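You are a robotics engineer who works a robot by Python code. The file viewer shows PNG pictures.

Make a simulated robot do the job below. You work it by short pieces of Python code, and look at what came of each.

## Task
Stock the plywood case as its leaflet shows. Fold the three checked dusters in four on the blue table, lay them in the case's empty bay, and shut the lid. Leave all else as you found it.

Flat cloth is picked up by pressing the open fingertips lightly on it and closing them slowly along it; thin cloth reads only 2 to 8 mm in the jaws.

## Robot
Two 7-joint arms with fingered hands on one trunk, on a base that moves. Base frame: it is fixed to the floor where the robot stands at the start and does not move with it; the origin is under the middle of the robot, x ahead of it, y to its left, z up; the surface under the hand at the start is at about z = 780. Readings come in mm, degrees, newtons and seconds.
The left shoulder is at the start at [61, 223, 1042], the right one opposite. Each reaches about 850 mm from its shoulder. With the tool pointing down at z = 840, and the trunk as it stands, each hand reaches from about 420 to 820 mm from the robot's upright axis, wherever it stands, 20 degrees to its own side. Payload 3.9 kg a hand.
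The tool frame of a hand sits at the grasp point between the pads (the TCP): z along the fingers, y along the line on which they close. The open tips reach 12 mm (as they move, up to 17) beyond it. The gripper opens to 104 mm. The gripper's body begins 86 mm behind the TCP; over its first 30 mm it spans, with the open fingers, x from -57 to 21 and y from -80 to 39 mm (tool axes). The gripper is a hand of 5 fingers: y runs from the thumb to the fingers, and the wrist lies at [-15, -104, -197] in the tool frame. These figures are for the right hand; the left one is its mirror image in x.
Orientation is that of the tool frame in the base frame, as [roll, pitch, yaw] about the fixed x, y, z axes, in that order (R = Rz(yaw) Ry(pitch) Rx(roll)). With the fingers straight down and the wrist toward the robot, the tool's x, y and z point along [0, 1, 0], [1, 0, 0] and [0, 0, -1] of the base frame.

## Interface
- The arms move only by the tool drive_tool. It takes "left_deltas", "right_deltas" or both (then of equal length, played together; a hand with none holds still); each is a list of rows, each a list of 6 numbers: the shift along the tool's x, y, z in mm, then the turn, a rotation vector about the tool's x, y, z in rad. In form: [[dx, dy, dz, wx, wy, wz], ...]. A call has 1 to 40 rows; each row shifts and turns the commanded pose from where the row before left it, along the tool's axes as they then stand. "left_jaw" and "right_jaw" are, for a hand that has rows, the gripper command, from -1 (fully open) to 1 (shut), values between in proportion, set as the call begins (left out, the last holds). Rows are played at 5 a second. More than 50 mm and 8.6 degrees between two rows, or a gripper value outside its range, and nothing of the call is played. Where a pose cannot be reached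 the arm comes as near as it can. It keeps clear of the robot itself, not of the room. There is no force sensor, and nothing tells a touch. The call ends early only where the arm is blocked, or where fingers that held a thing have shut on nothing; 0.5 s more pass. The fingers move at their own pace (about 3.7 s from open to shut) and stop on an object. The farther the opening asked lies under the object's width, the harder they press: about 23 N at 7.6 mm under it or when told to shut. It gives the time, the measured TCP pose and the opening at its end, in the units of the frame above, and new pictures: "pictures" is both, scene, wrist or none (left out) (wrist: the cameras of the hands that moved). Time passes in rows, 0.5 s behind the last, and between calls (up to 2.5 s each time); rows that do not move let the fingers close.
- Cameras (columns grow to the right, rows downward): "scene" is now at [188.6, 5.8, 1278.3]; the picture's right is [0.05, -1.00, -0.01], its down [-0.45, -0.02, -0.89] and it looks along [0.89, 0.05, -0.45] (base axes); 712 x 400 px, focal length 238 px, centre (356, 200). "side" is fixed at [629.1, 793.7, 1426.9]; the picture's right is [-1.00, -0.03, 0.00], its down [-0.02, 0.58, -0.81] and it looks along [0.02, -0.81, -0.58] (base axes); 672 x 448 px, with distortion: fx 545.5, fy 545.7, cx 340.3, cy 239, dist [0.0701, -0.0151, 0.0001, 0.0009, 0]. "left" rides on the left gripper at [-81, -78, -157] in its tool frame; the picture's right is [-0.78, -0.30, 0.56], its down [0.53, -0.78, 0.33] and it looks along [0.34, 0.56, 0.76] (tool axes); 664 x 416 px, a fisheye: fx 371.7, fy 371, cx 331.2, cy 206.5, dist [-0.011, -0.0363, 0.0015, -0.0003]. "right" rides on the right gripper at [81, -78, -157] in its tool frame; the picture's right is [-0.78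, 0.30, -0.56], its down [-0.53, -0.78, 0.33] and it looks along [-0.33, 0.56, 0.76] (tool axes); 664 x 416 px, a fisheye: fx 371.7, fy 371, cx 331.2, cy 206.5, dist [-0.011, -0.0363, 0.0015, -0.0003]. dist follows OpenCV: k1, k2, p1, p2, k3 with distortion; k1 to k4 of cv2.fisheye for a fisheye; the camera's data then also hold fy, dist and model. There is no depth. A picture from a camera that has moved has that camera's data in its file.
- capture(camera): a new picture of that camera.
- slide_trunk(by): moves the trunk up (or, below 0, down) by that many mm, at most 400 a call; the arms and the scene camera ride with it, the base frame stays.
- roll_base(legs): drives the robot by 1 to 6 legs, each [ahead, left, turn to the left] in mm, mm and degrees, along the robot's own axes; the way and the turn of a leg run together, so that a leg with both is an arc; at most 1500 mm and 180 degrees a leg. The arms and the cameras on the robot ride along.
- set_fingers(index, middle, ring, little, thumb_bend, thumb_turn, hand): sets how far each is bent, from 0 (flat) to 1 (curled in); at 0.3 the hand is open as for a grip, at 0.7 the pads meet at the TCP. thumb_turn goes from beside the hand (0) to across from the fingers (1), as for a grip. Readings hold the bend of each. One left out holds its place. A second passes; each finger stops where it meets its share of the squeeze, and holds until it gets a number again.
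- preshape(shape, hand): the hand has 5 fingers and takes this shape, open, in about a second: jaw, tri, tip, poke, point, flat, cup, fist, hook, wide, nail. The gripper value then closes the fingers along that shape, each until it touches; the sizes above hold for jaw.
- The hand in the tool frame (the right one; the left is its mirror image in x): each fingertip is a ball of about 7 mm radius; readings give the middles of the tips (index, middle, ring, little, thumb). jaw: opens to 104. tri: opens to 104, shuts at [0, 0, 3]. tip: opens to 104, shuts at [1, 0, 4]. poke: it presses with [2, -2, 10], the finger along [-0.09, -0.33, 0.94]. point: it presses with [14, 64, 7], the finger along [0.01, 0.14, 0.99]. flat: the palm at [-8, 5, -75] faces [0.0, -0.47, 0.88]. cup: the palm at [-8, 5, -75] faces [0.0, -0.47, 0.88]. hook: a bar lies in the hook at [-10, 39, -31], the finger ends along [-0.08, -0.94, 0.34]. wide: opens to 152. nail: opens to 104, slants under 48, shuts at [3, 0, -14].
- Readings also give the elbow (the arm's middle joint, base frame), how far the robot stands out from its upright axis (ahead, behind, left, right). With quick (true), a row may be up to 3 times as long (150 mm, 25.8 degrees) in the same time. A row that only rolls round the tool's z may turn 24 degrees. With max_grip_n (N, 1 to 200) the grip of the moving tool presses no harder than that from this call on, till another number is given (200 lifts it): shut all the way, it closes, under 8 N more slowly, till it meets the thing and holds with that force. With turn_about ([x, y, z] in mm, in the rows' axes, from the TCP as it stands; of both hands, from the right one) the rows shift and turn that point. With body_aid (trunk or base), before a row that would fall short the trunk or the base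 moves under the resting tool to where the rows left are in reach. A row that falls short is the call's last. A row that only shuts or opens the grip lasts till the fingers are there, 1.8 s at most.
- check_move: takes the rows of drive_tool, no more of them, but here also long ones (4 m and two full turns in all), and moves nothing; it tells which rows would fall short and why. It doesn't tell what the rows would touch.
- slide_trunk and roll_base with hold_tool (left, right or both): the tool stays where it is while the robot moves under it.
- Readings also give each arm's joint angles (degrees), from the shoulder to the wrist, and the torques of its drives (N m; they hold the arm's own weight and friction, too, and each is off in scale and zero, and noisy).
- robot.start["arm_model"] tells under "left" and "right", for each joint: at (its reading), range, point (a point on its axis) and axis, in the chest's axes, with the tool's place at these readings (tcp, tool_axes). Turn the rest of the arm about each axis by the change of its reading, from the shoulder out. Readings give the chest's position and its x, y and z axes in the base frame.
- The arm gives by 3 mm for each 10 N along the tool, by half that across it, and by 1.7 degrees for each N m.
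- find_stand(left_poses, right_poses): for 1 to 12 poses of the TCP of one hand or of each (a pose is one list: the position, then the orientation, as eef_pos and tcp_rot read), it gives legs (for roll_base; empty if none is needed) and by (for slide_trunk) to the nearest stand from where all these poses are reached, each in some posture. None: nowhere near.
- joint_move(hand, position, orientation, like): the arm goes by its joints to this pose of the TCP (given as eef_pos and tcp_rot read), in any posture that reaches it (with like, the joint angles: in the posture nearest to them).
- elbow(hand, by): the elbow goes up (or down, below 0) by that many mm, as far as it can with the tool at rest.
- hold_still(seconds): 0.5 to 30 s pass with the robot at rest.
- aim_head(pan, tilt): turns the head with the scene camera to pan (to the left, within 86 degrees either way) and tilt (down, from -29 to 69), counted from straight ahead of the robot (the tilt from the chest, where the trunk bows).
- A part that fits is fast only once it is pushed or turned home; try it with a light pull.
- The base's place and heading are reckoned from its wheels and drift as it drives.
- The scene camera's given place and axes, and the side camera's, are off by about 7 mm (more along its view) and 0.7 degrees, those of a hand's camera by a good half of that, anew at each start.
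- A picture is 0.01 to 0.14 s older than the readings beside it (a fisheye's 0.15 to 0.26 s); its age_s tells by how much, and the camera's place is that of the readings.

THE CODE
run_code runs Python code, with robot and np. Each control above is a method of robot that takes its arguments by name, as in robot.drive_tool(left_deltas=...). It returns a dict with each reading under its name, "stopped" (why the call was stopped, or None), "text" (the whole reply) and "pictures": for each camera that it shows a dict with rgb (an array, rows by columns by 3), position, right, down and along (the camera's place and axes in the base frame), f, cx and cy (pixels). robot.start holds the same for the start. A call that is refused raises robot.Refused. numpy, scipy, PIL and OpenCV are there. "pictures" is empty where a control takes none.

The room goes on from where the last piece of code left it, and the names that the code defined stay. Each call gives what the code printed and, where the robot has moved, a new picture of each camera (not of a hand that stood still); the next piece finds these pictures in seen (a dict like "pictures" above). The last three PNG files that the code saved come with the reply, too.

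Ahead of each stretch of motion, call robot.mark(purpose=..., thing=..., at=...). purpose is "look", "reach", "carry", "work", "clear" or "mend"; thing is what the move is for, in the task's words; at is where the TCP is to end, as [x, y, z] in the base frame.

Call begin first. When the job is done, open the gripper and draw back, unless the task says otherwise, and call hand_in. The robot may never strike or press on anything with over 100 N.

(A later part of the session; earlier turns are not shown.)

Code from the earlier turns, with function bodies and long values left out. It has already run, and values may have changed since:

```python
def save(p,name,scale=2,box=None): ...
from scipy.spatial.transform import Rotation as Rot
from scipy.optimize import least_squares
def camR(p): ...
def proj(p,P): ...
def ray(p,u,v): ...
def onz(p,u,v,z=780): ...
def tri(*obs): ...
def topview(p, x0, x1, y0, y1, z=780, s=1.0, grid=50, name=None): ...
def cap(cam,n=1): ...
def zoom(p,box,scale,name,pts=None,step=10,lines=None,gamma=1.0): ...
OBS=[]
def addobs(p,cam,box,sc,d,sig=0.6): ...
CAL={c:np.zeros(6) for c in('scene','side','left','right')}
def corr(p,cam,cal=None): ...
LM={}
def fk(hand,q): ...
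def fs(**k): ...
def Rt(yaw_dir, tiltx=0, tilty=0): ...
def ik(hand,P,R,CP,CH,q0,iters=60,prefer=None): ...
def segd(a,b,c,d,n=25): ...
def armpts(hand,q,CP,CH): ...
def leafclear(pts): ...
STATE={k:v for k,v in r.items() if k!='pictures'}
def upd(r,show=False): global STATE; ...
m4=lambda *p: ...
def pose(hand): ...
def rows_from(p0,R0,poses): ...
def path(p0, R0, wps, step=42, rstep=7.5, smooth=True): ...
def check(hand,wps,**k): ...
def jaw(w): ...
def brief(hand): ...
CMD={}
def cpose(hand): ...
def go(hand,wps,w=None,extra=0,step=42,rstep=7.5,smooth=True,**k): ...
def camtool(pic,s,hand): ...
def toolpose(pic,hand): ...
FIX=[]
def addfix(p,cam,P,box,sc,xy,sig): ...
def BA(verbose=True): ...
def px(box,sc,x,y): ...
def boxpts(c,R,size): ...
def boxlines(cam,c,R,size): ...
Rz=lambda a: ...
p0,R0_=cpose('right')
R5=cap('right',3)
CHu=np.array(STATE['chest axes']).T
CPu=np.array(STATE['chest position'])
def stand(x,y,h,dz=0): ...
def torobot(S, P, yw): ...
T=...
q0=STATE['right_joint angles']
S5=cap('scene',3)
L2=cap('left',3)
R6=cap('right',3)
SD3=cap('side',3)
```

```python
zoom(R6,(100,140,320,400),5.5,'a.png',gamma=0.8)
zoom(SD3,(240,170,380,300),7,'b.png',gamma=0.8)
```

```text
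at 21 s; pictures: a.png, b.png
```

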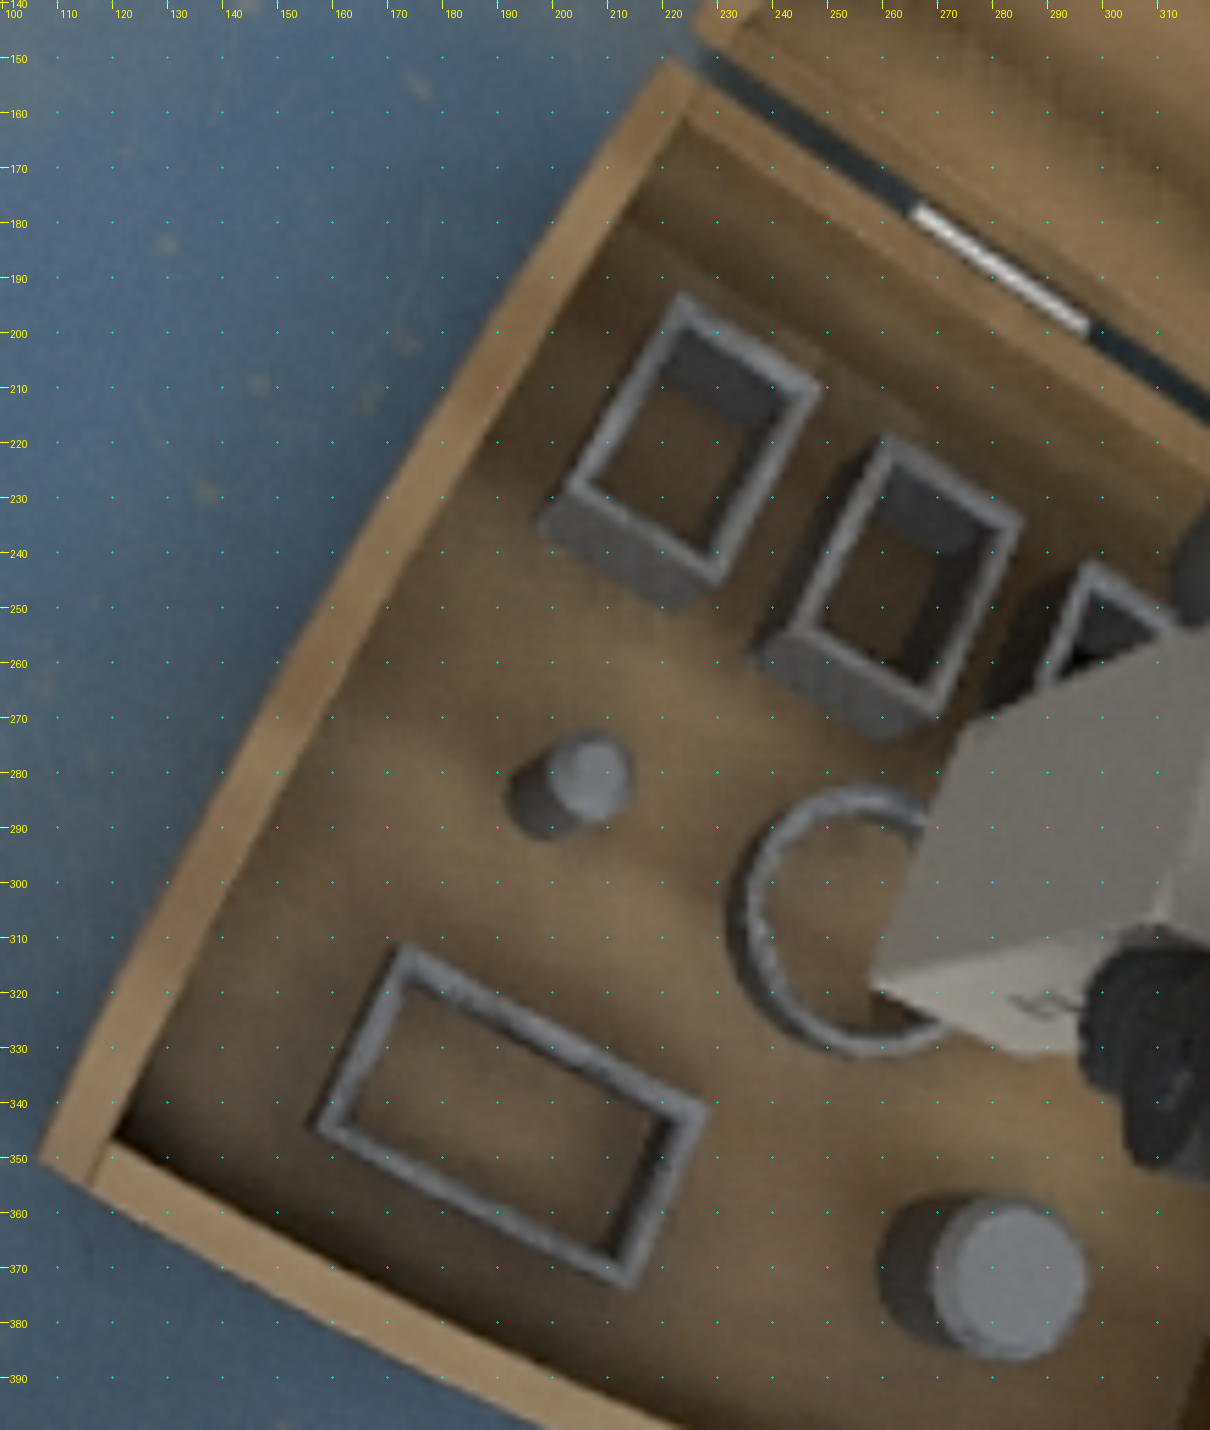

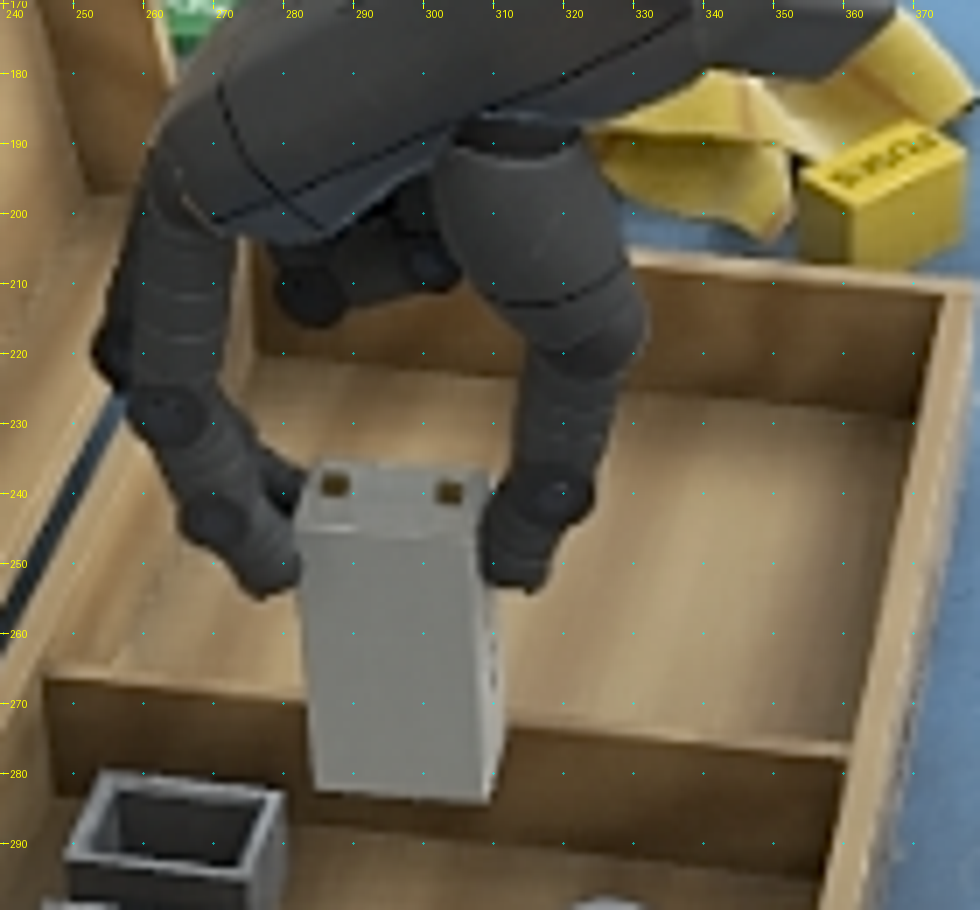

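```python
DRIFT={0:np.zeros(3)}; CUR=1; DRIFT[1]=np.zeros(3)
PIV=np.array([600.,0,0])
def Dm(s,dr=None):
    d=(DRIFT if dr is None else dr)[s]; Z=Rot.from_rotvec([0,0,d[2]]).as_matrix(); return Z,PIV-Z@PIV+[d[0],d[1],0]
def corr(p,cam,cal=None,dr=None):
    c=(CAL if cal is None else cal)[cam]; R=camR(p); q=dict(p)
    pos=p['position']+R@c[:3]; R2=R@Rot.from_rotvec(c[3:]).as_matrix()
    if cam!='side':
        Z,t=Dm(p.get('stand',0),dr); pos=Z@pos+t;R2=Z@R2
    q['position']=pos;q['right'],q['down'],q['along']=R2.T
    return q
_cap=cap
def cap(cam,n=1):
    p=_cap(cam,n);p['stand']=CUR;p['cam']=cam;p['STATE']=dict(STATE);return p
for p_,c_ in((S5,'scene'),(L2,'left'),(R6,'right'),(SD3,'side')): p_['stand']=1;p_['cam']=c_
def BA(verbose=(),drsig=(8,8,0.012)):
    cnt={}
    for o in OBS: cnt[o[2]]=cnt.get(o[2],0)+1
    names=sorted(n for n in cnt if cnt[n]>=2)
    obs=[o for o in OBS if o[2] in names]
    X0=[LM[n] if n in LM else tri(*[(corr(o[0],o[1]),o[3],o[4]) for o in obs if o[2]==n])[0] for n in names]
    cams=list(CAL); idx={n:i for i,n in enumerate(names)}; ss=[s for s in DRIFT if s!=0]; k0=24+3*len(ss)
    groups={}
    for o in obs: groups.setdefault(id(o[0]),[]).append(o)
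    G=[(g[0][0],g[0][1],[idx[o[2]] for o in g],np.array([[o[3],o[4]] for o in g]),np.array([[o[5]] for o in g])) for g in groups.values()]
    sg={'scene':(5,0.008),'side':(5,0.008),'left':(3,0.0045),'right':(3,0.0045)}
    def res(x):
        cal={c:x[6*i:6*i+6] for i,c in enumerate(cams)}; dr={0:np.zeros(3),**{s:x[24+3*i:27+3*i] for i,s in enumerate(ss)}}; X=x[k0:].reshape(-1,3); out=[]
        for p,c,ii,uv,s in G: out.append(((proj(corr(p,c,cal,dr),X[ii])-uv)/s).ravel())
        for f in FIX: out.append((proj(corr({**f[0],'stand':0},f[1],cal),f[2])[0]-[f[3],f[4]])/f[5])
        for c in cams: out.append(cal[c][:3]/sg[c][0]); out.append(cal[c][3:]/sg[c][1])
        for s in ss: out.append(dr[s]/drsig)
        return np.concatenate(out)
    x0=np.concatenate([CAL[c] for c in cams]+[DRIFT[s] for s in ss]+X0)
    s=least_squares(res,x0,loss='soft_l1',f_scale=2.0,x_scale='jac')
    for i,c in enumerate(cams): CAL[c]=s.x[6*i:6*i+6]
    for i,s_ in enumerate(ss): DRIFT[s_]=s.x[24+3*i:27+3*i]
    cov=np.linalg.inv(s.jac.T@s.jac); sd_=np.sqrt(np.diag(cov))
    for n in names: LM[n]=s.x[k0:].reshape(-1,3)[idx[n]]
    r=res(s.x); k=0
    for c in cams: print(c,CAL[c][:3].round(1),np.degrees(CAL[c][3:]).round(2))
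    print('drift',DRIFT[CUR][:2].round(1),np.degrees(DRIFT[CUR][2]).round(2))
    for n in verbose: print(n,LM[n].round(1),sd_[k0:].reshape(-1,3)[idx[n]].round(1))
    for g in groups.values():
        for o in g:
            e=r[k:k+2]*o[5];k+=2
            if np.hypot(*e)>1.6: print('big',o[1],o[0].get('stand',0),o[2],e.round(1))
    print('rms',np.sqrt(np.mean(r[:k]**2)).round(2))
def quadc(*q):
    a,b,c,d=[np.array([x,y,1.]) for x,y in q]; v=np.cross(np.cross(a,c),np.cross(b,d)); return tuple(v[:2]/v[2])
addobs(R6,'right',(100,140),5.5,dict(S1=quadc((679,289),(822,386),(718,587),(563,485)),S2=quadc((886,433),(1024,520),(938,717),(787,628)),fh=quadc((404,941),(710,1107),(629,1292),(315,1130)),pin=(593,776),peg=(1016,1279),BLt=(668,55),FLt=(37,1160),ring=(872,921)),0.5)
addobs(R6,'right',(240,190),6,dict(h1=(628,461),h2=(559,689)),0.7)
addobs(SD3,'side',(240,170),7,dict(h1=(334,485),h2=(450,493)))
zoom(R6,(240,230,380,350),8,'a.png',gamma=0.8)
zoom(S5,(330,140,560,340),6,'b.png',pts=proj(corr(S5,'scene'),list(LM.values())))
```

```text
at 21 s; pictures: a.png, b.png
```

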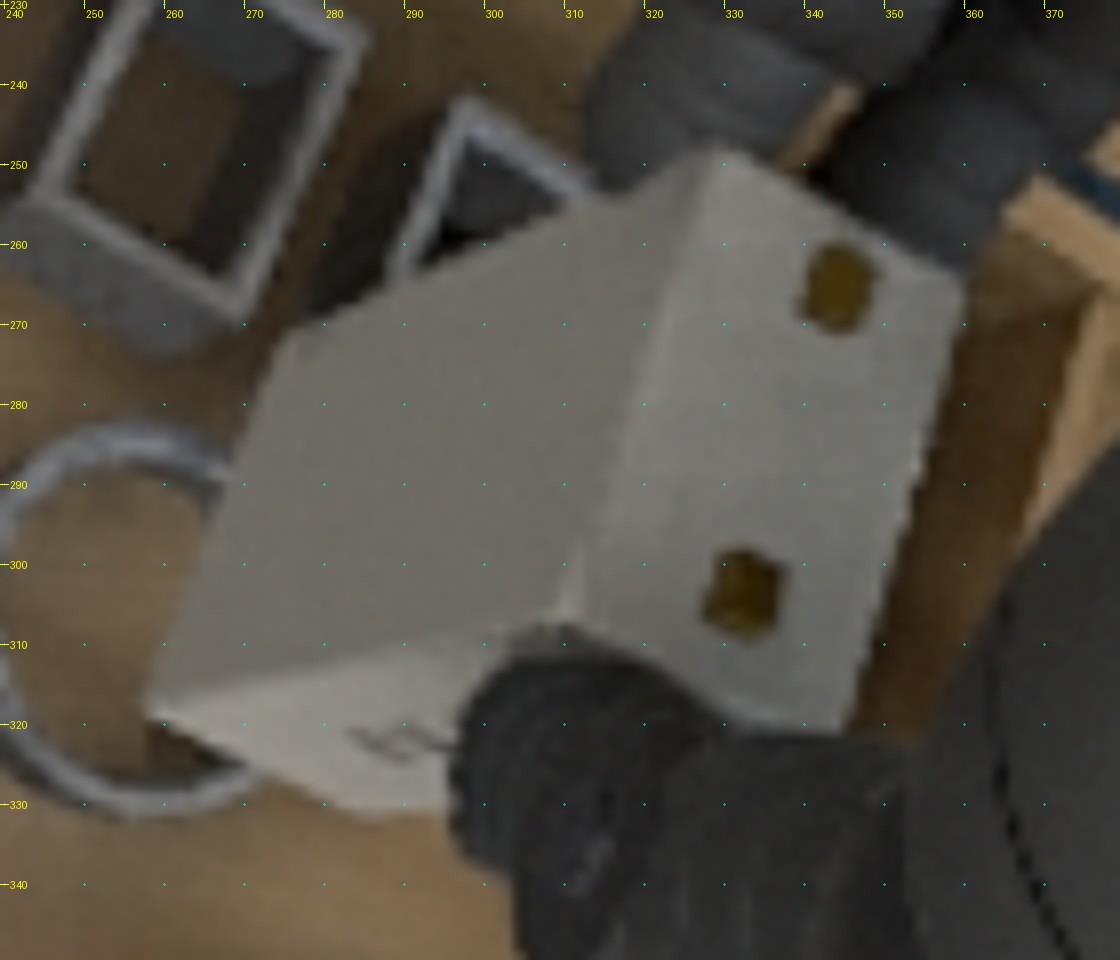

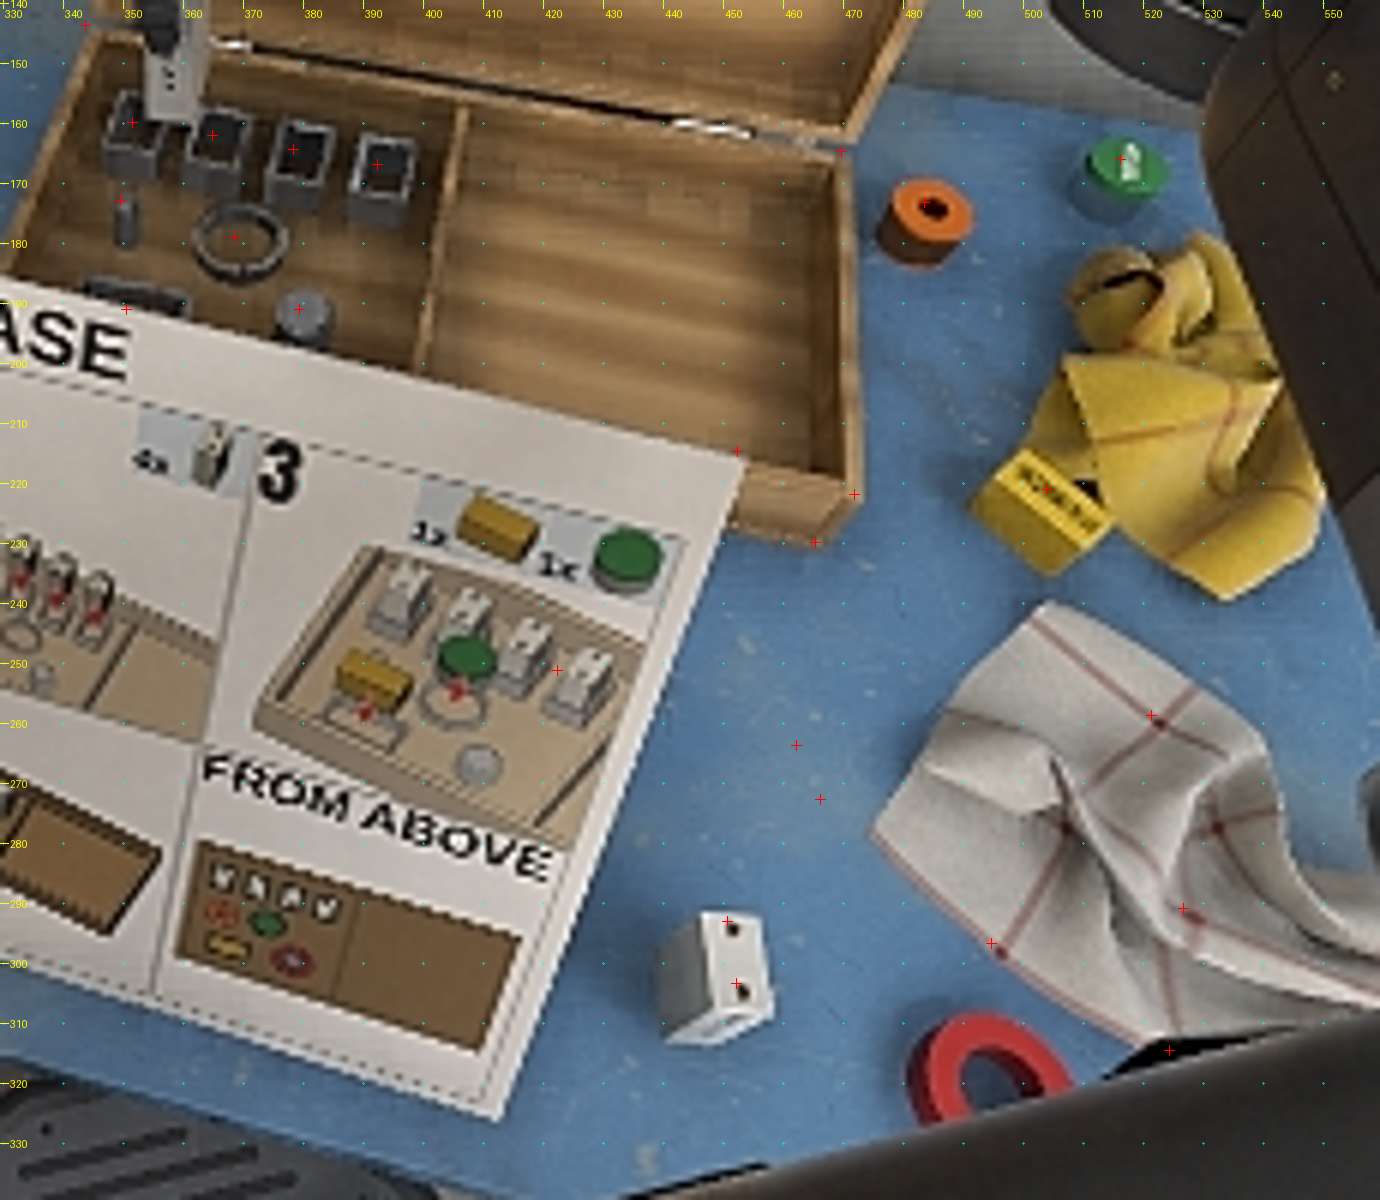

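```python
OBS[:]=[o for o in OBS if not(o[0] is R6 and o[2] in('h1','h2'))]
addobs(R6,'right',(240,230),8,dict(h1=(838,288),h2=(745,594)),0.5)
addobs(S5,'scene',(330,140),6,dict(S3=(300,151),S4=(384,166),ring=(240,241),spool=(933,207),tin=(1127,164),Bf=(732,928),Bn=(742,991),w1=(1158,722),w2=(1000,951),w4=(1191,915),lfR=(747,457),FRt=(863,500)),0.7)
BA(['S1','S2','S3','S4','ring','pin','peg','fh','h1','h2'])
def toW(p,R=None,s=None):
    Z,t=Dm(CUR if s is None else s); return (Z@p+t) if R is None else (Z@p+t,Z@R)
def toT(p,R=None):
    Z,t=Dm(CUR); return Z.T@(np.array(p,float)-t) if R is None else (Z.T@(np.array(p,float)-t),Z.T@R)
def fitpose(obs,c0,R0,prior=None):
    # obs: (cam, local point, (u,v), sigma)
    def res(x):
        R=R0@Rot.from_rotvec(x[3:]).as_matrix(); o=[(proj(c,x[:3]+R@np.array(q,float))[0]-uv)/s for c,q,uv,s in obs]
        if prior is not None: o.append((x-np.concatenate([c0,[0,0,0]]))/prior)
        return np.concatenate(o)
    s=least_squares(res,np.concatenate([c0,[0,0,0]]),x_scale=[1,1,1,.02,.02,.02])
    sd=np.sqrt(np.diag(np.linalg.inv(s.jac.T@s.jac)))
    print('fit rms',np.sqrt(np.mean(s.fun**2)).round(2),'sd',sd[:3].round(1),np.degrees(sd[3:]).round(1))
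    return s.x[:3],R0@Rot.from_rotvec(s.x[3:]).as_matrix()
BL,BW,BH=33.8,21.3,66.0
def bc(f,l,t): return [f*BL/2,l*BW/2,BH*t]   # origin: middle of the bottom
def batobs(pic,box,sc,d,sig=0.6):
    c=corr(pic,pic['cam']);o=[]
    for k,xy in d.items():
        q={'f':[10.9,0,BH+0.7],'n':[-10.9,0,BH+0.7]}[k] if len(k)==1 else bc(1 if k[0]=='f' else -1,1 if k[1]=='l' else -1,1 if k[2]=='t' else 0)
        o.append((c,q,np.array(px(box,sc,*xy)),sig))
    return o
pw,Rw=toW(*toolpose(R6,'right'))
o1=batobs(R6,(240,230),8,dict(f=(838,288),n=(745,594),flt=(715,140),frt=(970,287),flb=(287,335),nlb=(143,713),nrb=(362,818)))
o2=batobs(SD3,(240,170),7,dict(f=(334,485),n=(450,493),flb=(315,791),nlb=(489,803),flt=(297,527),nlt=(475,538)))
for o in(o1,o1+o2):
    c,Rb=fitpose(o,pw-[0,0,58],Rz(-8)); print(c,Rot.from_matrix(Rb).as_euler('xyz',degrees=True),'in tool',Rw.T@(c-pw))
HELD=(Rw.T@(c-pw),Rw.T@Rb)
cR=corr(R6,'right')
for nm,cs,zz in(('S1 outer',[(679,289),(822,386),(718,587),(563,485)],LM['S1'][2]),('S1 inner',[(685,324),(790,395),(708,556),(591,479)],LM['S1'][2]),('fh outer',[(404,941),(710,1107),(629,1292),(315,1130)],LM['fh'][2]),('fh inner',[(412,982),(672,1121),(616,1258),(349,1117)],LM['fh'][2])):
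    P=np.array([onz(cR,*px((100,140),5.5,*q),zz) for q in cs]);print(nm,P.mean(0).round(1),[np.linalg.norm(P[i]-P[i-1]).round(1) for i in range(4)],np.degrees(np.arctan2(*(P[0]+P[1]-P[2]-P[3])[1::-1])).round(1))
d=LM['S1']-LM['S4'];print(np.degrees(np.arctan2(d[1],d[0]))-90)
```

```text
scene [0.6 1.1 3.2] [ 0.27 -0.14  0.54]
side [1.2 1.5 3.4] [-0.12  0.22 -0.19]
left [-4.4 -2.5  8.7] [-0.63  0.08  0.13]
right [-1.5 -5.4 -2.2] [ 0.14  0.14 -0.26]
drift [1.4 3.7] 0.33
S1 [789.3 238.  817.8] [1.3 0.9 1.4]
S2 [782.4 191.5 818.7] [1.2 0.8 1.4]
S3 [776.1 145.5 818.2] [1.3 0.9 1.4]
S4 [769.4  98.7 818.3] [1.4 0.9 1.5]
ring [721.3 174.5 804.6] [1.2 0.8 1.4]
pin [721.1 237.  827.8] [1.2 0.8 1.4]
peg [663.1 137.  820.3] [1.1 0.7 1.4]
fh [664.5 227.4 806.4] [1.1 0.7 1.4]
h1 [710.6 208.5 999.8] [1.3 1.4 2.1]
h2 [ 688.5  211.2 1000.5] [1.2 1.5 2.3]
big scene 0 FRb [-1.1  1.1]
big side 0 lfR [-1.8 -0.2]
big right 0 An [-1.7 -0. ]
rms 0.51
fit rms 0.8 sd [0.4 0.6 1.3] [0.4 0.4 0.5]
[698.66210676 209.45708831 933.87380982] [-0.84784456  0.30760035 -5.77176882] in tool [-0.79001984 -2.39256144 57.30930361]
fit rms 0.76 sd [0.3 0.4 0.6] [0.3 0.3 0.5]
[698.83672128 209.18490194 933.15108646] [-0.71831527  0.41548446 -5.61344931] in tool [-1.03528662 -2.18332643 58.03247   ]
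S1 outer [789.4 237.9 817.8] [np.float64(45.4), np.float64(32.6), np.float64(45.7), np.float64(33.0)] -8.0
S1 inner [788.8 238.1 817.8] [np.float64(36.2), np.float64(23.7), np.float64(36.3), np.float64(25.0)] -8.1
fh outer [664.  227.6 806.4] [np.float64(36.4), np.float64(60.5), np.float64(36.7), np.float64(60.0)] -8.0
fh inner [663.7 227.9 806.4] [np.float64(26.0), np.float64(51.0), np.float64(26.7), np.float64(51.3)] -7.2
-8.11225585781051
at 21 s; pictures: none, as the robot has not moved
```

```python
YC=-8.1
def toolfor(held,c,R):
    Rt_=R@held[1].T; return toT(np.array(c,float)-Rt_@held[0],Rt_)
def clearance(hand):
    cp=np.array(STATE['chest position']);ch=np.array(STATE['chest axes']).T
    pts=np.array([toW(p) for p in armpts(hand,STATE[hand+'_joint angles'],cp,ch)]); return round(leafclear(pts))
def predict(hand,wps):
    cp=np.array(STATE['chest position']);ch=np.array(STATE['chest axes']).T;q=STATE[hand+'_joint angles'];out=[]
    for p,R in path(*cpose(hand),wps):
        q,ok=ik(hand,p,R,cp,ch,q);pts=np.array([toW(x) for x in armpts(hand,q,cp,ch)]);out.append((ok,round(leafclear(pts))))
    print(out,q.round(0),pts[3].round(0))
SOCK={k:LM[k].copy() for k in('S1','S2','S3','S4')}
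tg=toolfor(HELD,[789.2,238.0,829],Rz(YC)); print(tg[0])
wps=[(tg[0]+[-5,-2,35],tg[1]),(tg[0],tg[1],18)]
check('right',wps);predict('right',wps+[(tg[0]-[0,0,40],tg[1])]);print(clearance('right'))
```

```text
[790.97114447 233.29163665 887.05394656]
5 every row is in reach
right fingertips at the last pose, as now bent (base frame): [[813.0, 237.0, 884.0], [810.0, 220.0, 883.0], [782.0, 209.0, 952.0], [778.0, 197.0, 957.0], [768.0, 237.0, 884.0]]
[(True, 165), (True, 151), (True, 138), (True, 128), (True, 118), (True, 102)] [  72.   14.  -91.   57. -141.   68.  -94.] [ 534.  -12. 1120.]
169
at 21 s; pictures: scene, side
```

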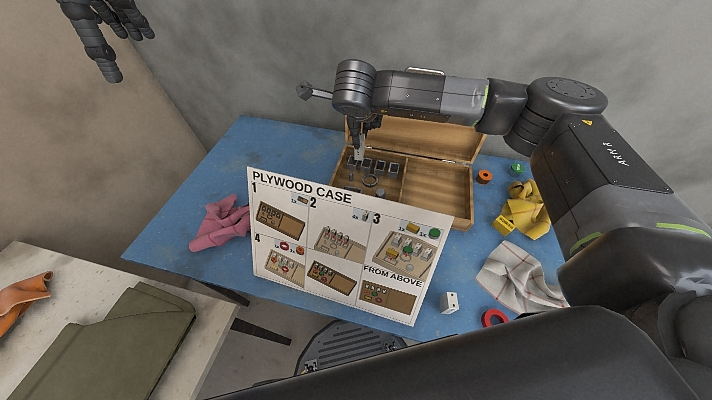

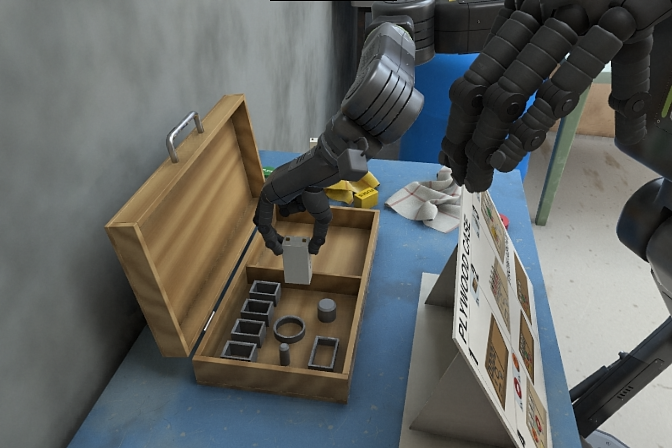

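```python
robot.mark(purpose="carry", thing="first battery", at=[791,233,847])
go('right',wps,extra=2);print(clearance('right'))
def socklines(c,k,z=None,inner=(36.3,24.3),outer=(45.5,32.8)):
    L=[]
    for s in(inner,outer):
        V=np.array([[1,1,0],[1,-1,0],[-1,-1,0],[-1,1,0],[1,1,0]])*[s[0]/2,s[1]/2,0]@Rz(YC).T+LM[k]
        L+=[proj(c,np.linspace(V[i],V[i+1],5)) for i in range(4)]
    return L
def viewheld(k,hand='right',box=(215,225,385,365),sbox=None):
    Rp=cap(hand,3);Sp=cap('side',3)
    pw,Rw=toW(*toolpose(Rp,hand));cb=pw+Rw@HELD[0];Rb=Rw@HELD[1];print('bottom at',cb.round(1),Rot.from_matrix(Rb).as_euler('xyz',degrees=True).round(1))
    c=corr(Rp,hand);zoom(Rp,box,7,'a.png',gamma=0.75,pts=list(proj(c,boxpts(cb+Rb@[0,0,BH/2],Rb,[BL,BW,BH])))+[l[0] for l in socklines(c,k)])
    c=corr(Sp,'side');u,v=proj(c,LM[k])[0].astype(int)
    zoom(Sp,(u-45,v-65,u+45,v+25),10,'b.png',gamma=0.75,pts=list(proj(c,boxpts(cb+Rb@[0,0,BH/2],Rb,[BL,BW,BH])))+[l[0] for l in socklines(c,k)]);print((u-45,v-65))
    return Rp,Sp
R7,SD4=viewheld('S1')
```

```text
right t 22.3 [791.1, 233.5, 886.8] [179.8, -0.6, 79.7] w 29.8 q [75.9, 16.4, -89.9, 62.5, -138.5, 72.6, -95.0] elb [540.0, -27.0, 1142.0] chest [118.0, 147.4, 1223.3]
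  rows 7 err [ 0.1  0.2 -0.3] [ 0.2 -0.  -0.2]
123
bottom at [789.2 238.3 828.7] [-0.1  0.2 -8. ]
(np.int64(193), np.int64(284))
at 22 s; pictures: scene, right, side, a.png, b.png
```

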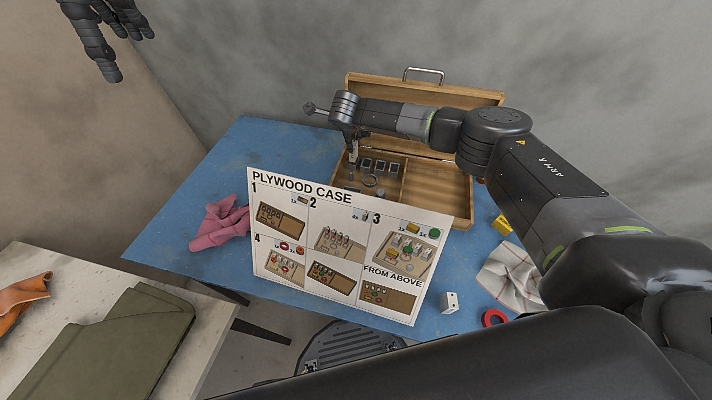

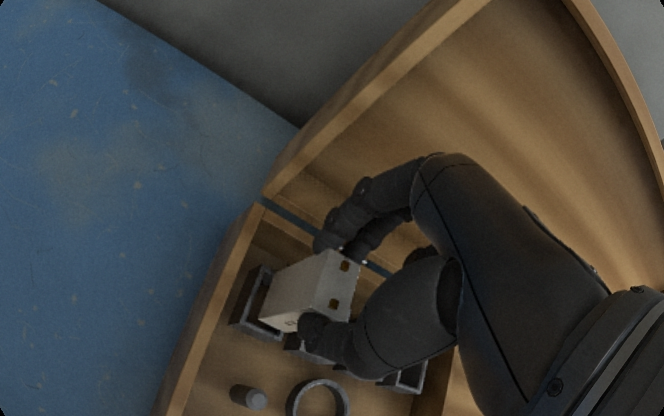

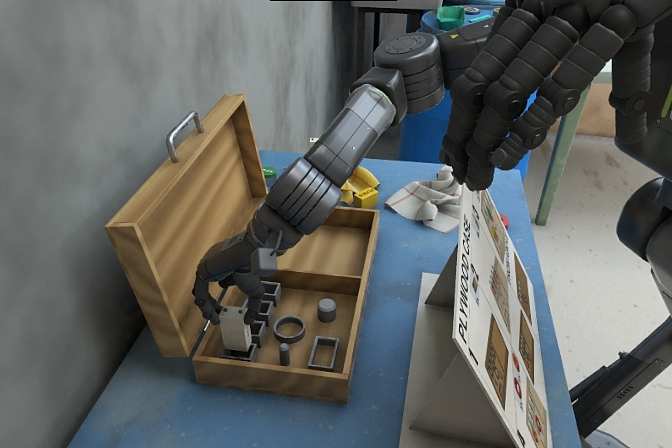

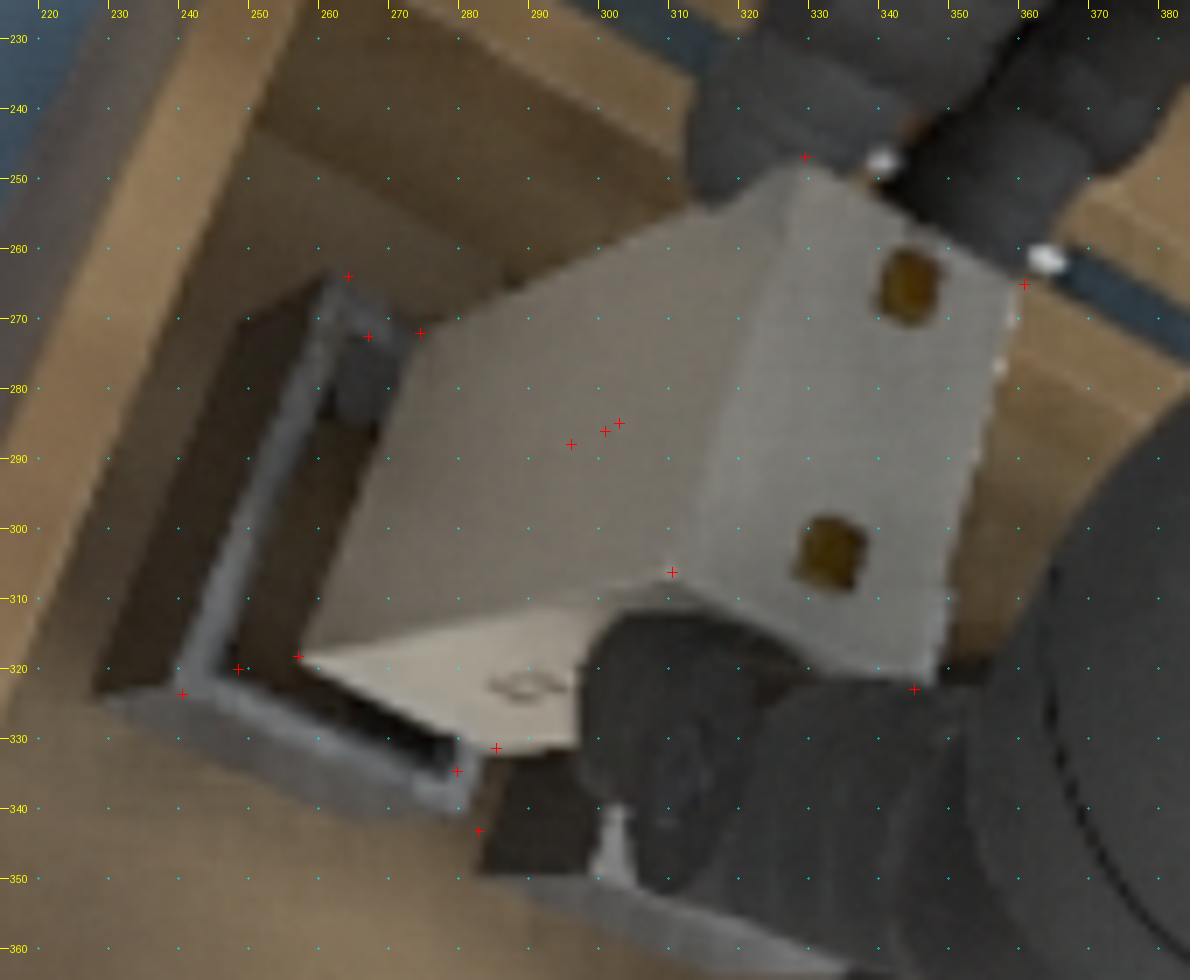

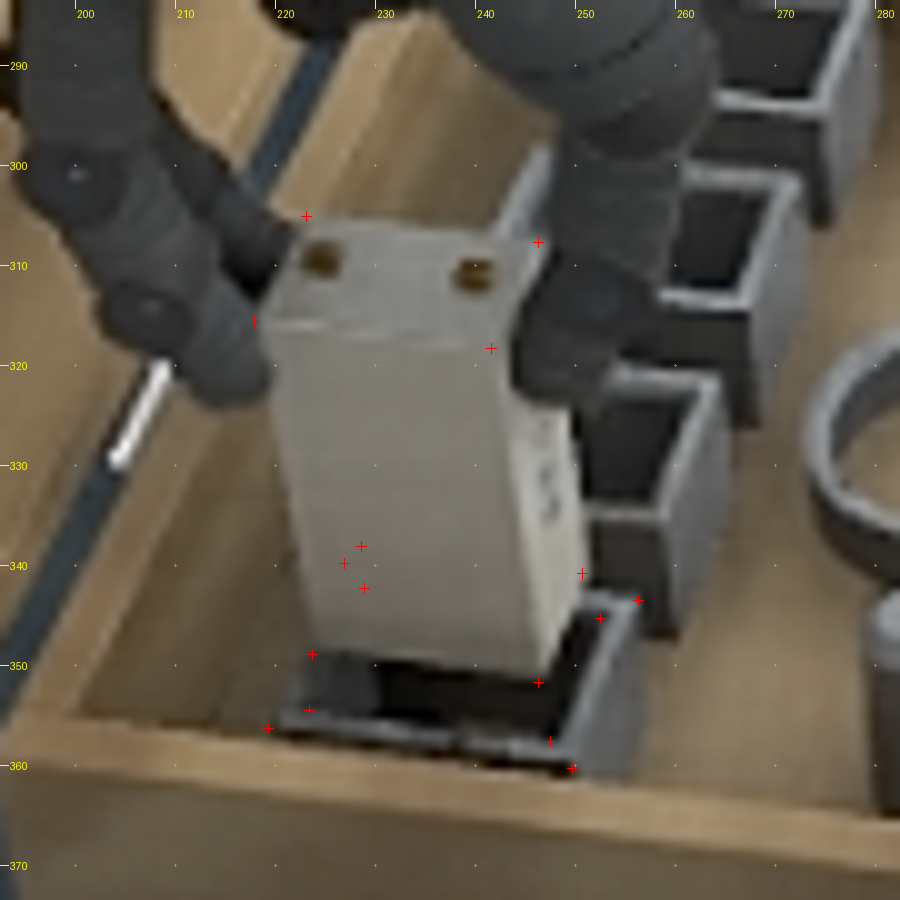

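```python
p0,R0_=cpose('right'); dy=R0_@[1.3,0,0]
go('right',[(p0+dy+[0,0,-5],R0_,5),(p0+dy+[0,0,-19],R0_,5)],extra=2,smooth=False)
R8,SD5=viewheld('S1')
```

```text
right t 23.6 [791.0, 234.4, 867.9] [179.8, -0.6, 79.7] w 29.8 q [74.4, 15.4, -90.7, 60.4, -139.4, 70.6, -94.4] elb [537.0, -22.0, 1133.0] chest [117.9, 147.4, 1223.3]
  rows 6 err [-0.2 -0.2 -0.2] [ 0.2 -0.  -0.2]
bottom at [789.2 239.2 809.8] [-0.1  0.2 -8. ]
(np.int64(193), np.int64(284))
at 24 s; pictures: scene, right, side, a.png, b.png
```

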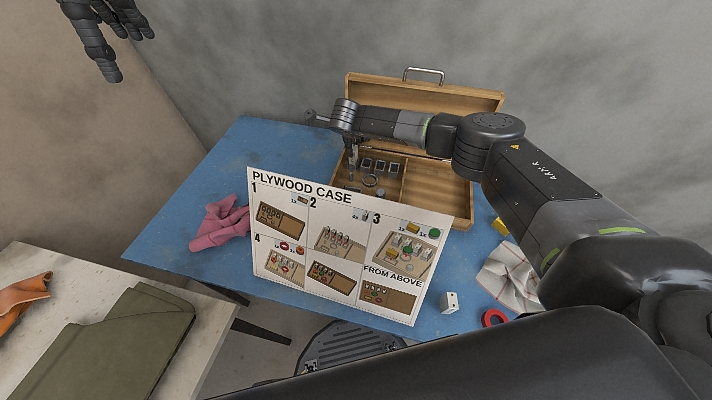

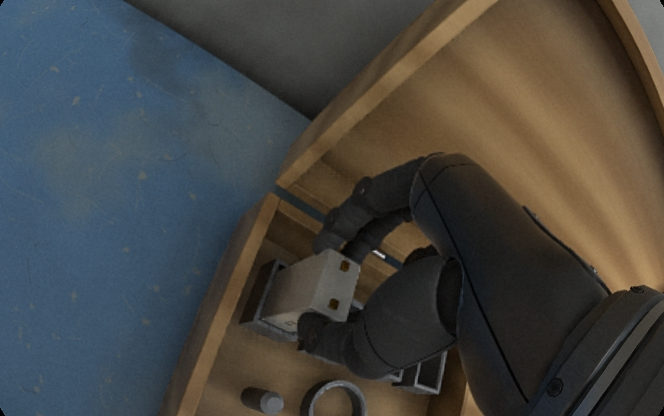

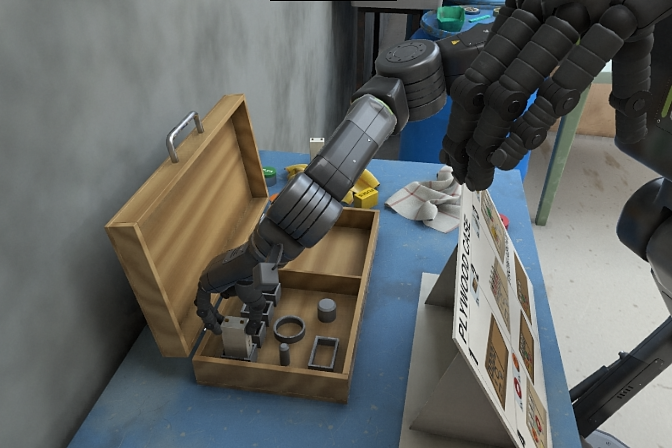

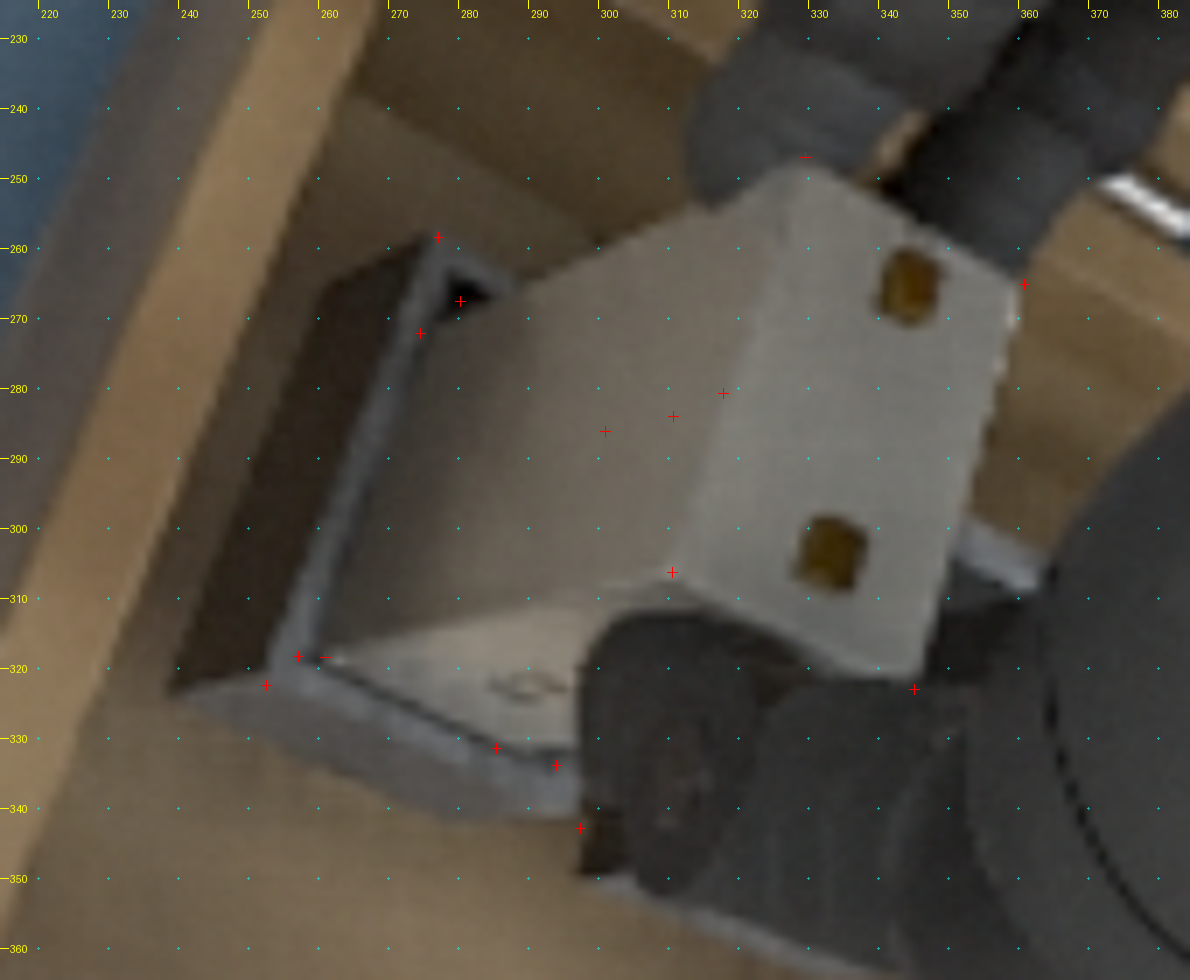

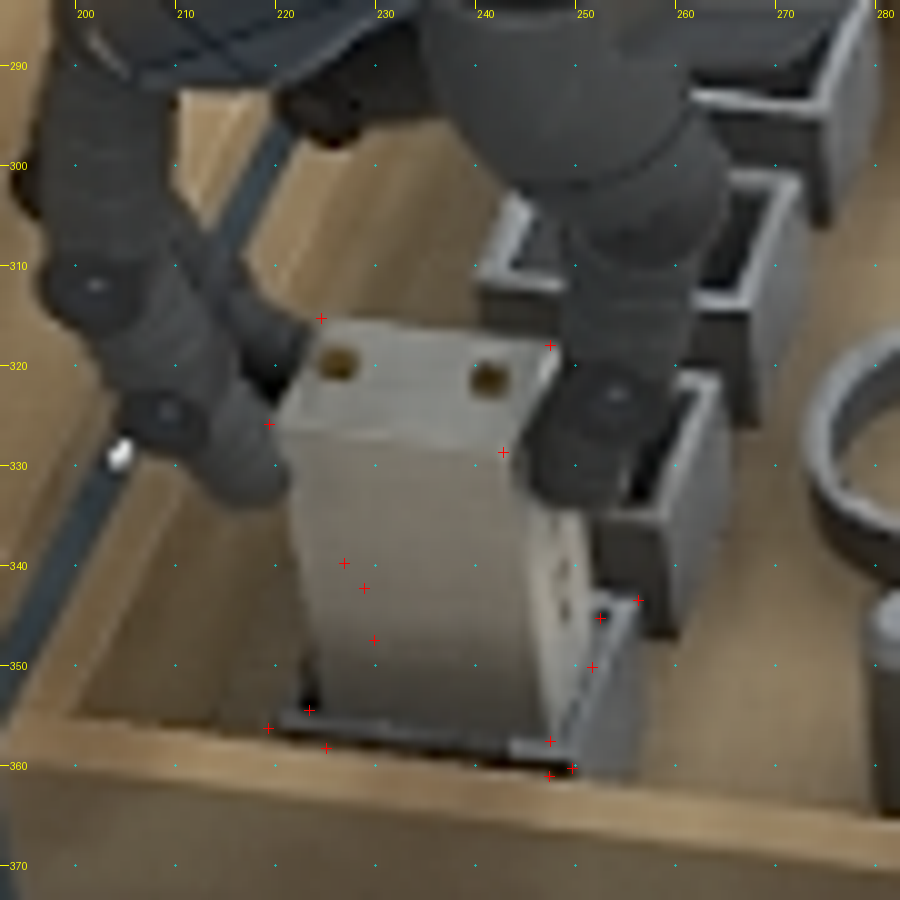

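```python
c=corr(R8,'right');top=onz(c,*px((215,225),7,266,688),817.8)
zs=np.arange(770,810,0.25); e=[np.linalg.norm(proj(c,[top[0],top[1],z])[0]-px((215,225),7,166,692)) for z in zs]; zf=zs[np.argmin(e)];print('floor',zf,min(e))
p0,R0_=cpose('right')
go('right',[(p0+[0.6,0,max(zf,788)-809.8],R0_,7)],smooth=False)
robot.mark(purpose="clear", thing="first battery", at=[780,225,960])
p0,R0_=cpose('right')
go('right',[(p0,R0_)],w=48,extra=2)
R9=cap('right',2)
go('right',[(p0+[0,0,30],R0_,18),(p0+[-45,-40,130],R0_)],extra=1)
SD6=cap('side',2)
zoom(SD6,(180,255,380,410),5,'a.png')
```

```text
floor 792.75 1.8461239916127827
right t 24.7 [792.1, 234.9, 851.5] [179.7, -0.6, 79.7] w 30.0 q [73.1, 14.3, -91.3, 57.8, -140.2, 68.5, -94.2] elb [534.0, -17.0, 1125.0] chest [117.5, 147.5, 1223.3]
  rows 3 err [0.3 0.3 0.5] [ 0.1 -0.  -0.2]
right t 26.4 [791.9, 235.0, 850.9] [179.8, -0.6, 79.7] w 48.6 q [73.0, 14.4, -91.3, 57.8, -140.1, 68.5, -94.2] elb [534.0, -17.0, 1125.0] chest [117.8, 147.5, 1223.3]
  rows 3 err [ 0.1  0.4 -0.1] [ 0.2 -0.  -0.2]
right t 28.1 [747.4, 194.1, 980.3] [179.8, -0.6, 79.7] w 48.6 q [82.6, 28.5, -86.1, 86.6, -134.3, 86.9, -92.2] elb [546.0, -94.0, 1183.0] chest [118.0, 147.3, 1223.1]
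  rows 6 err [ 0.6 -0.5 -0.7] [ 0.2 -0.  -0.2]
at 28 s; pictures: scene, right, side, a.png
```

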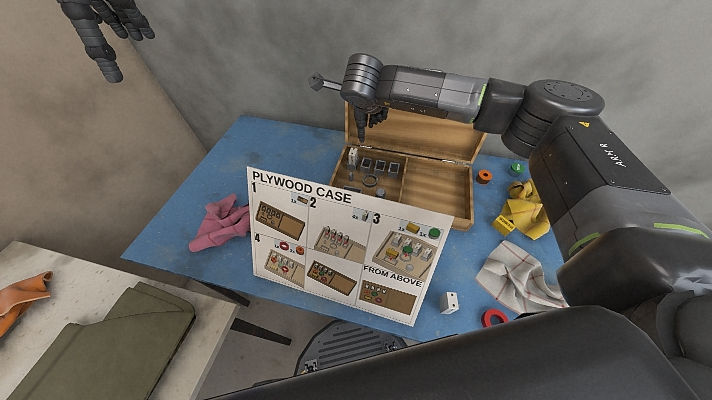

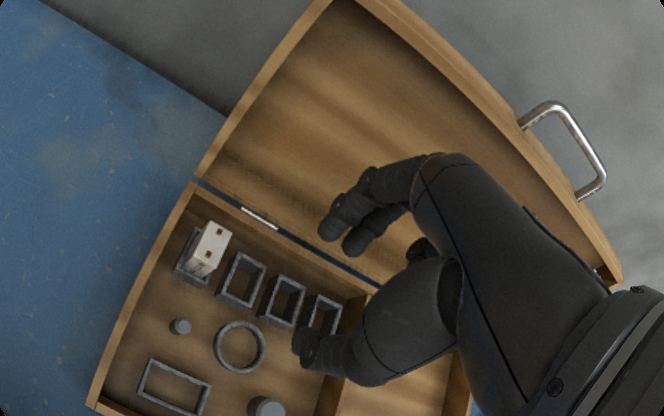

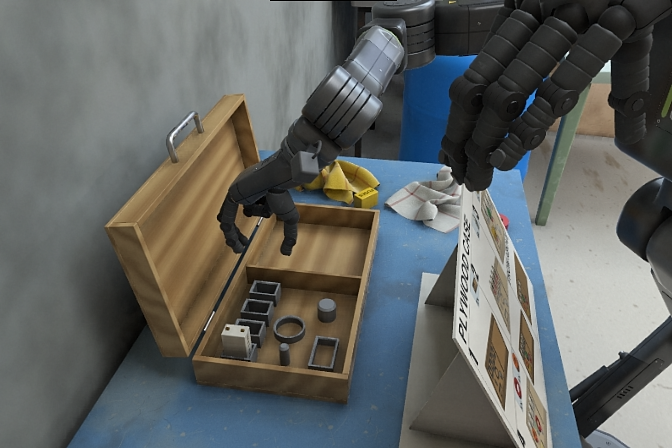

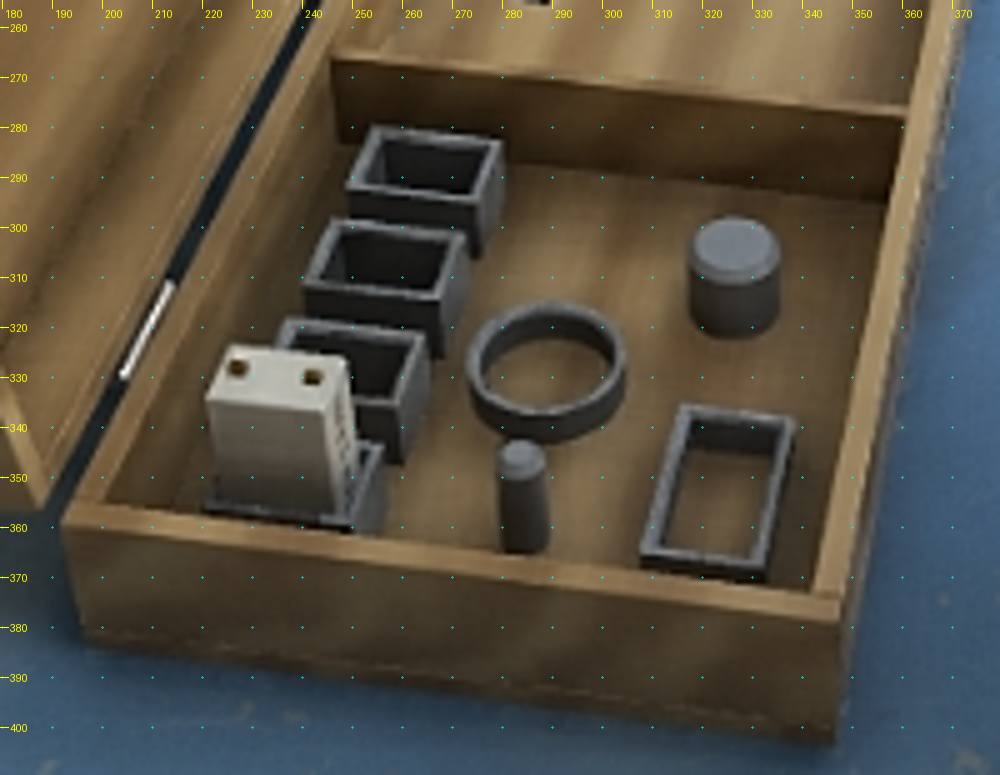

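```python
robot.mark(purpose="look", thing="fourth battery", at=[747,194,980])
upd(robot.aim_head(pan=-86,tilt=22))
S6=cap('scene',4);save(S6,'a.png',2.4)
```

```text
at 30 s; pictures: scene, side, a.png
```

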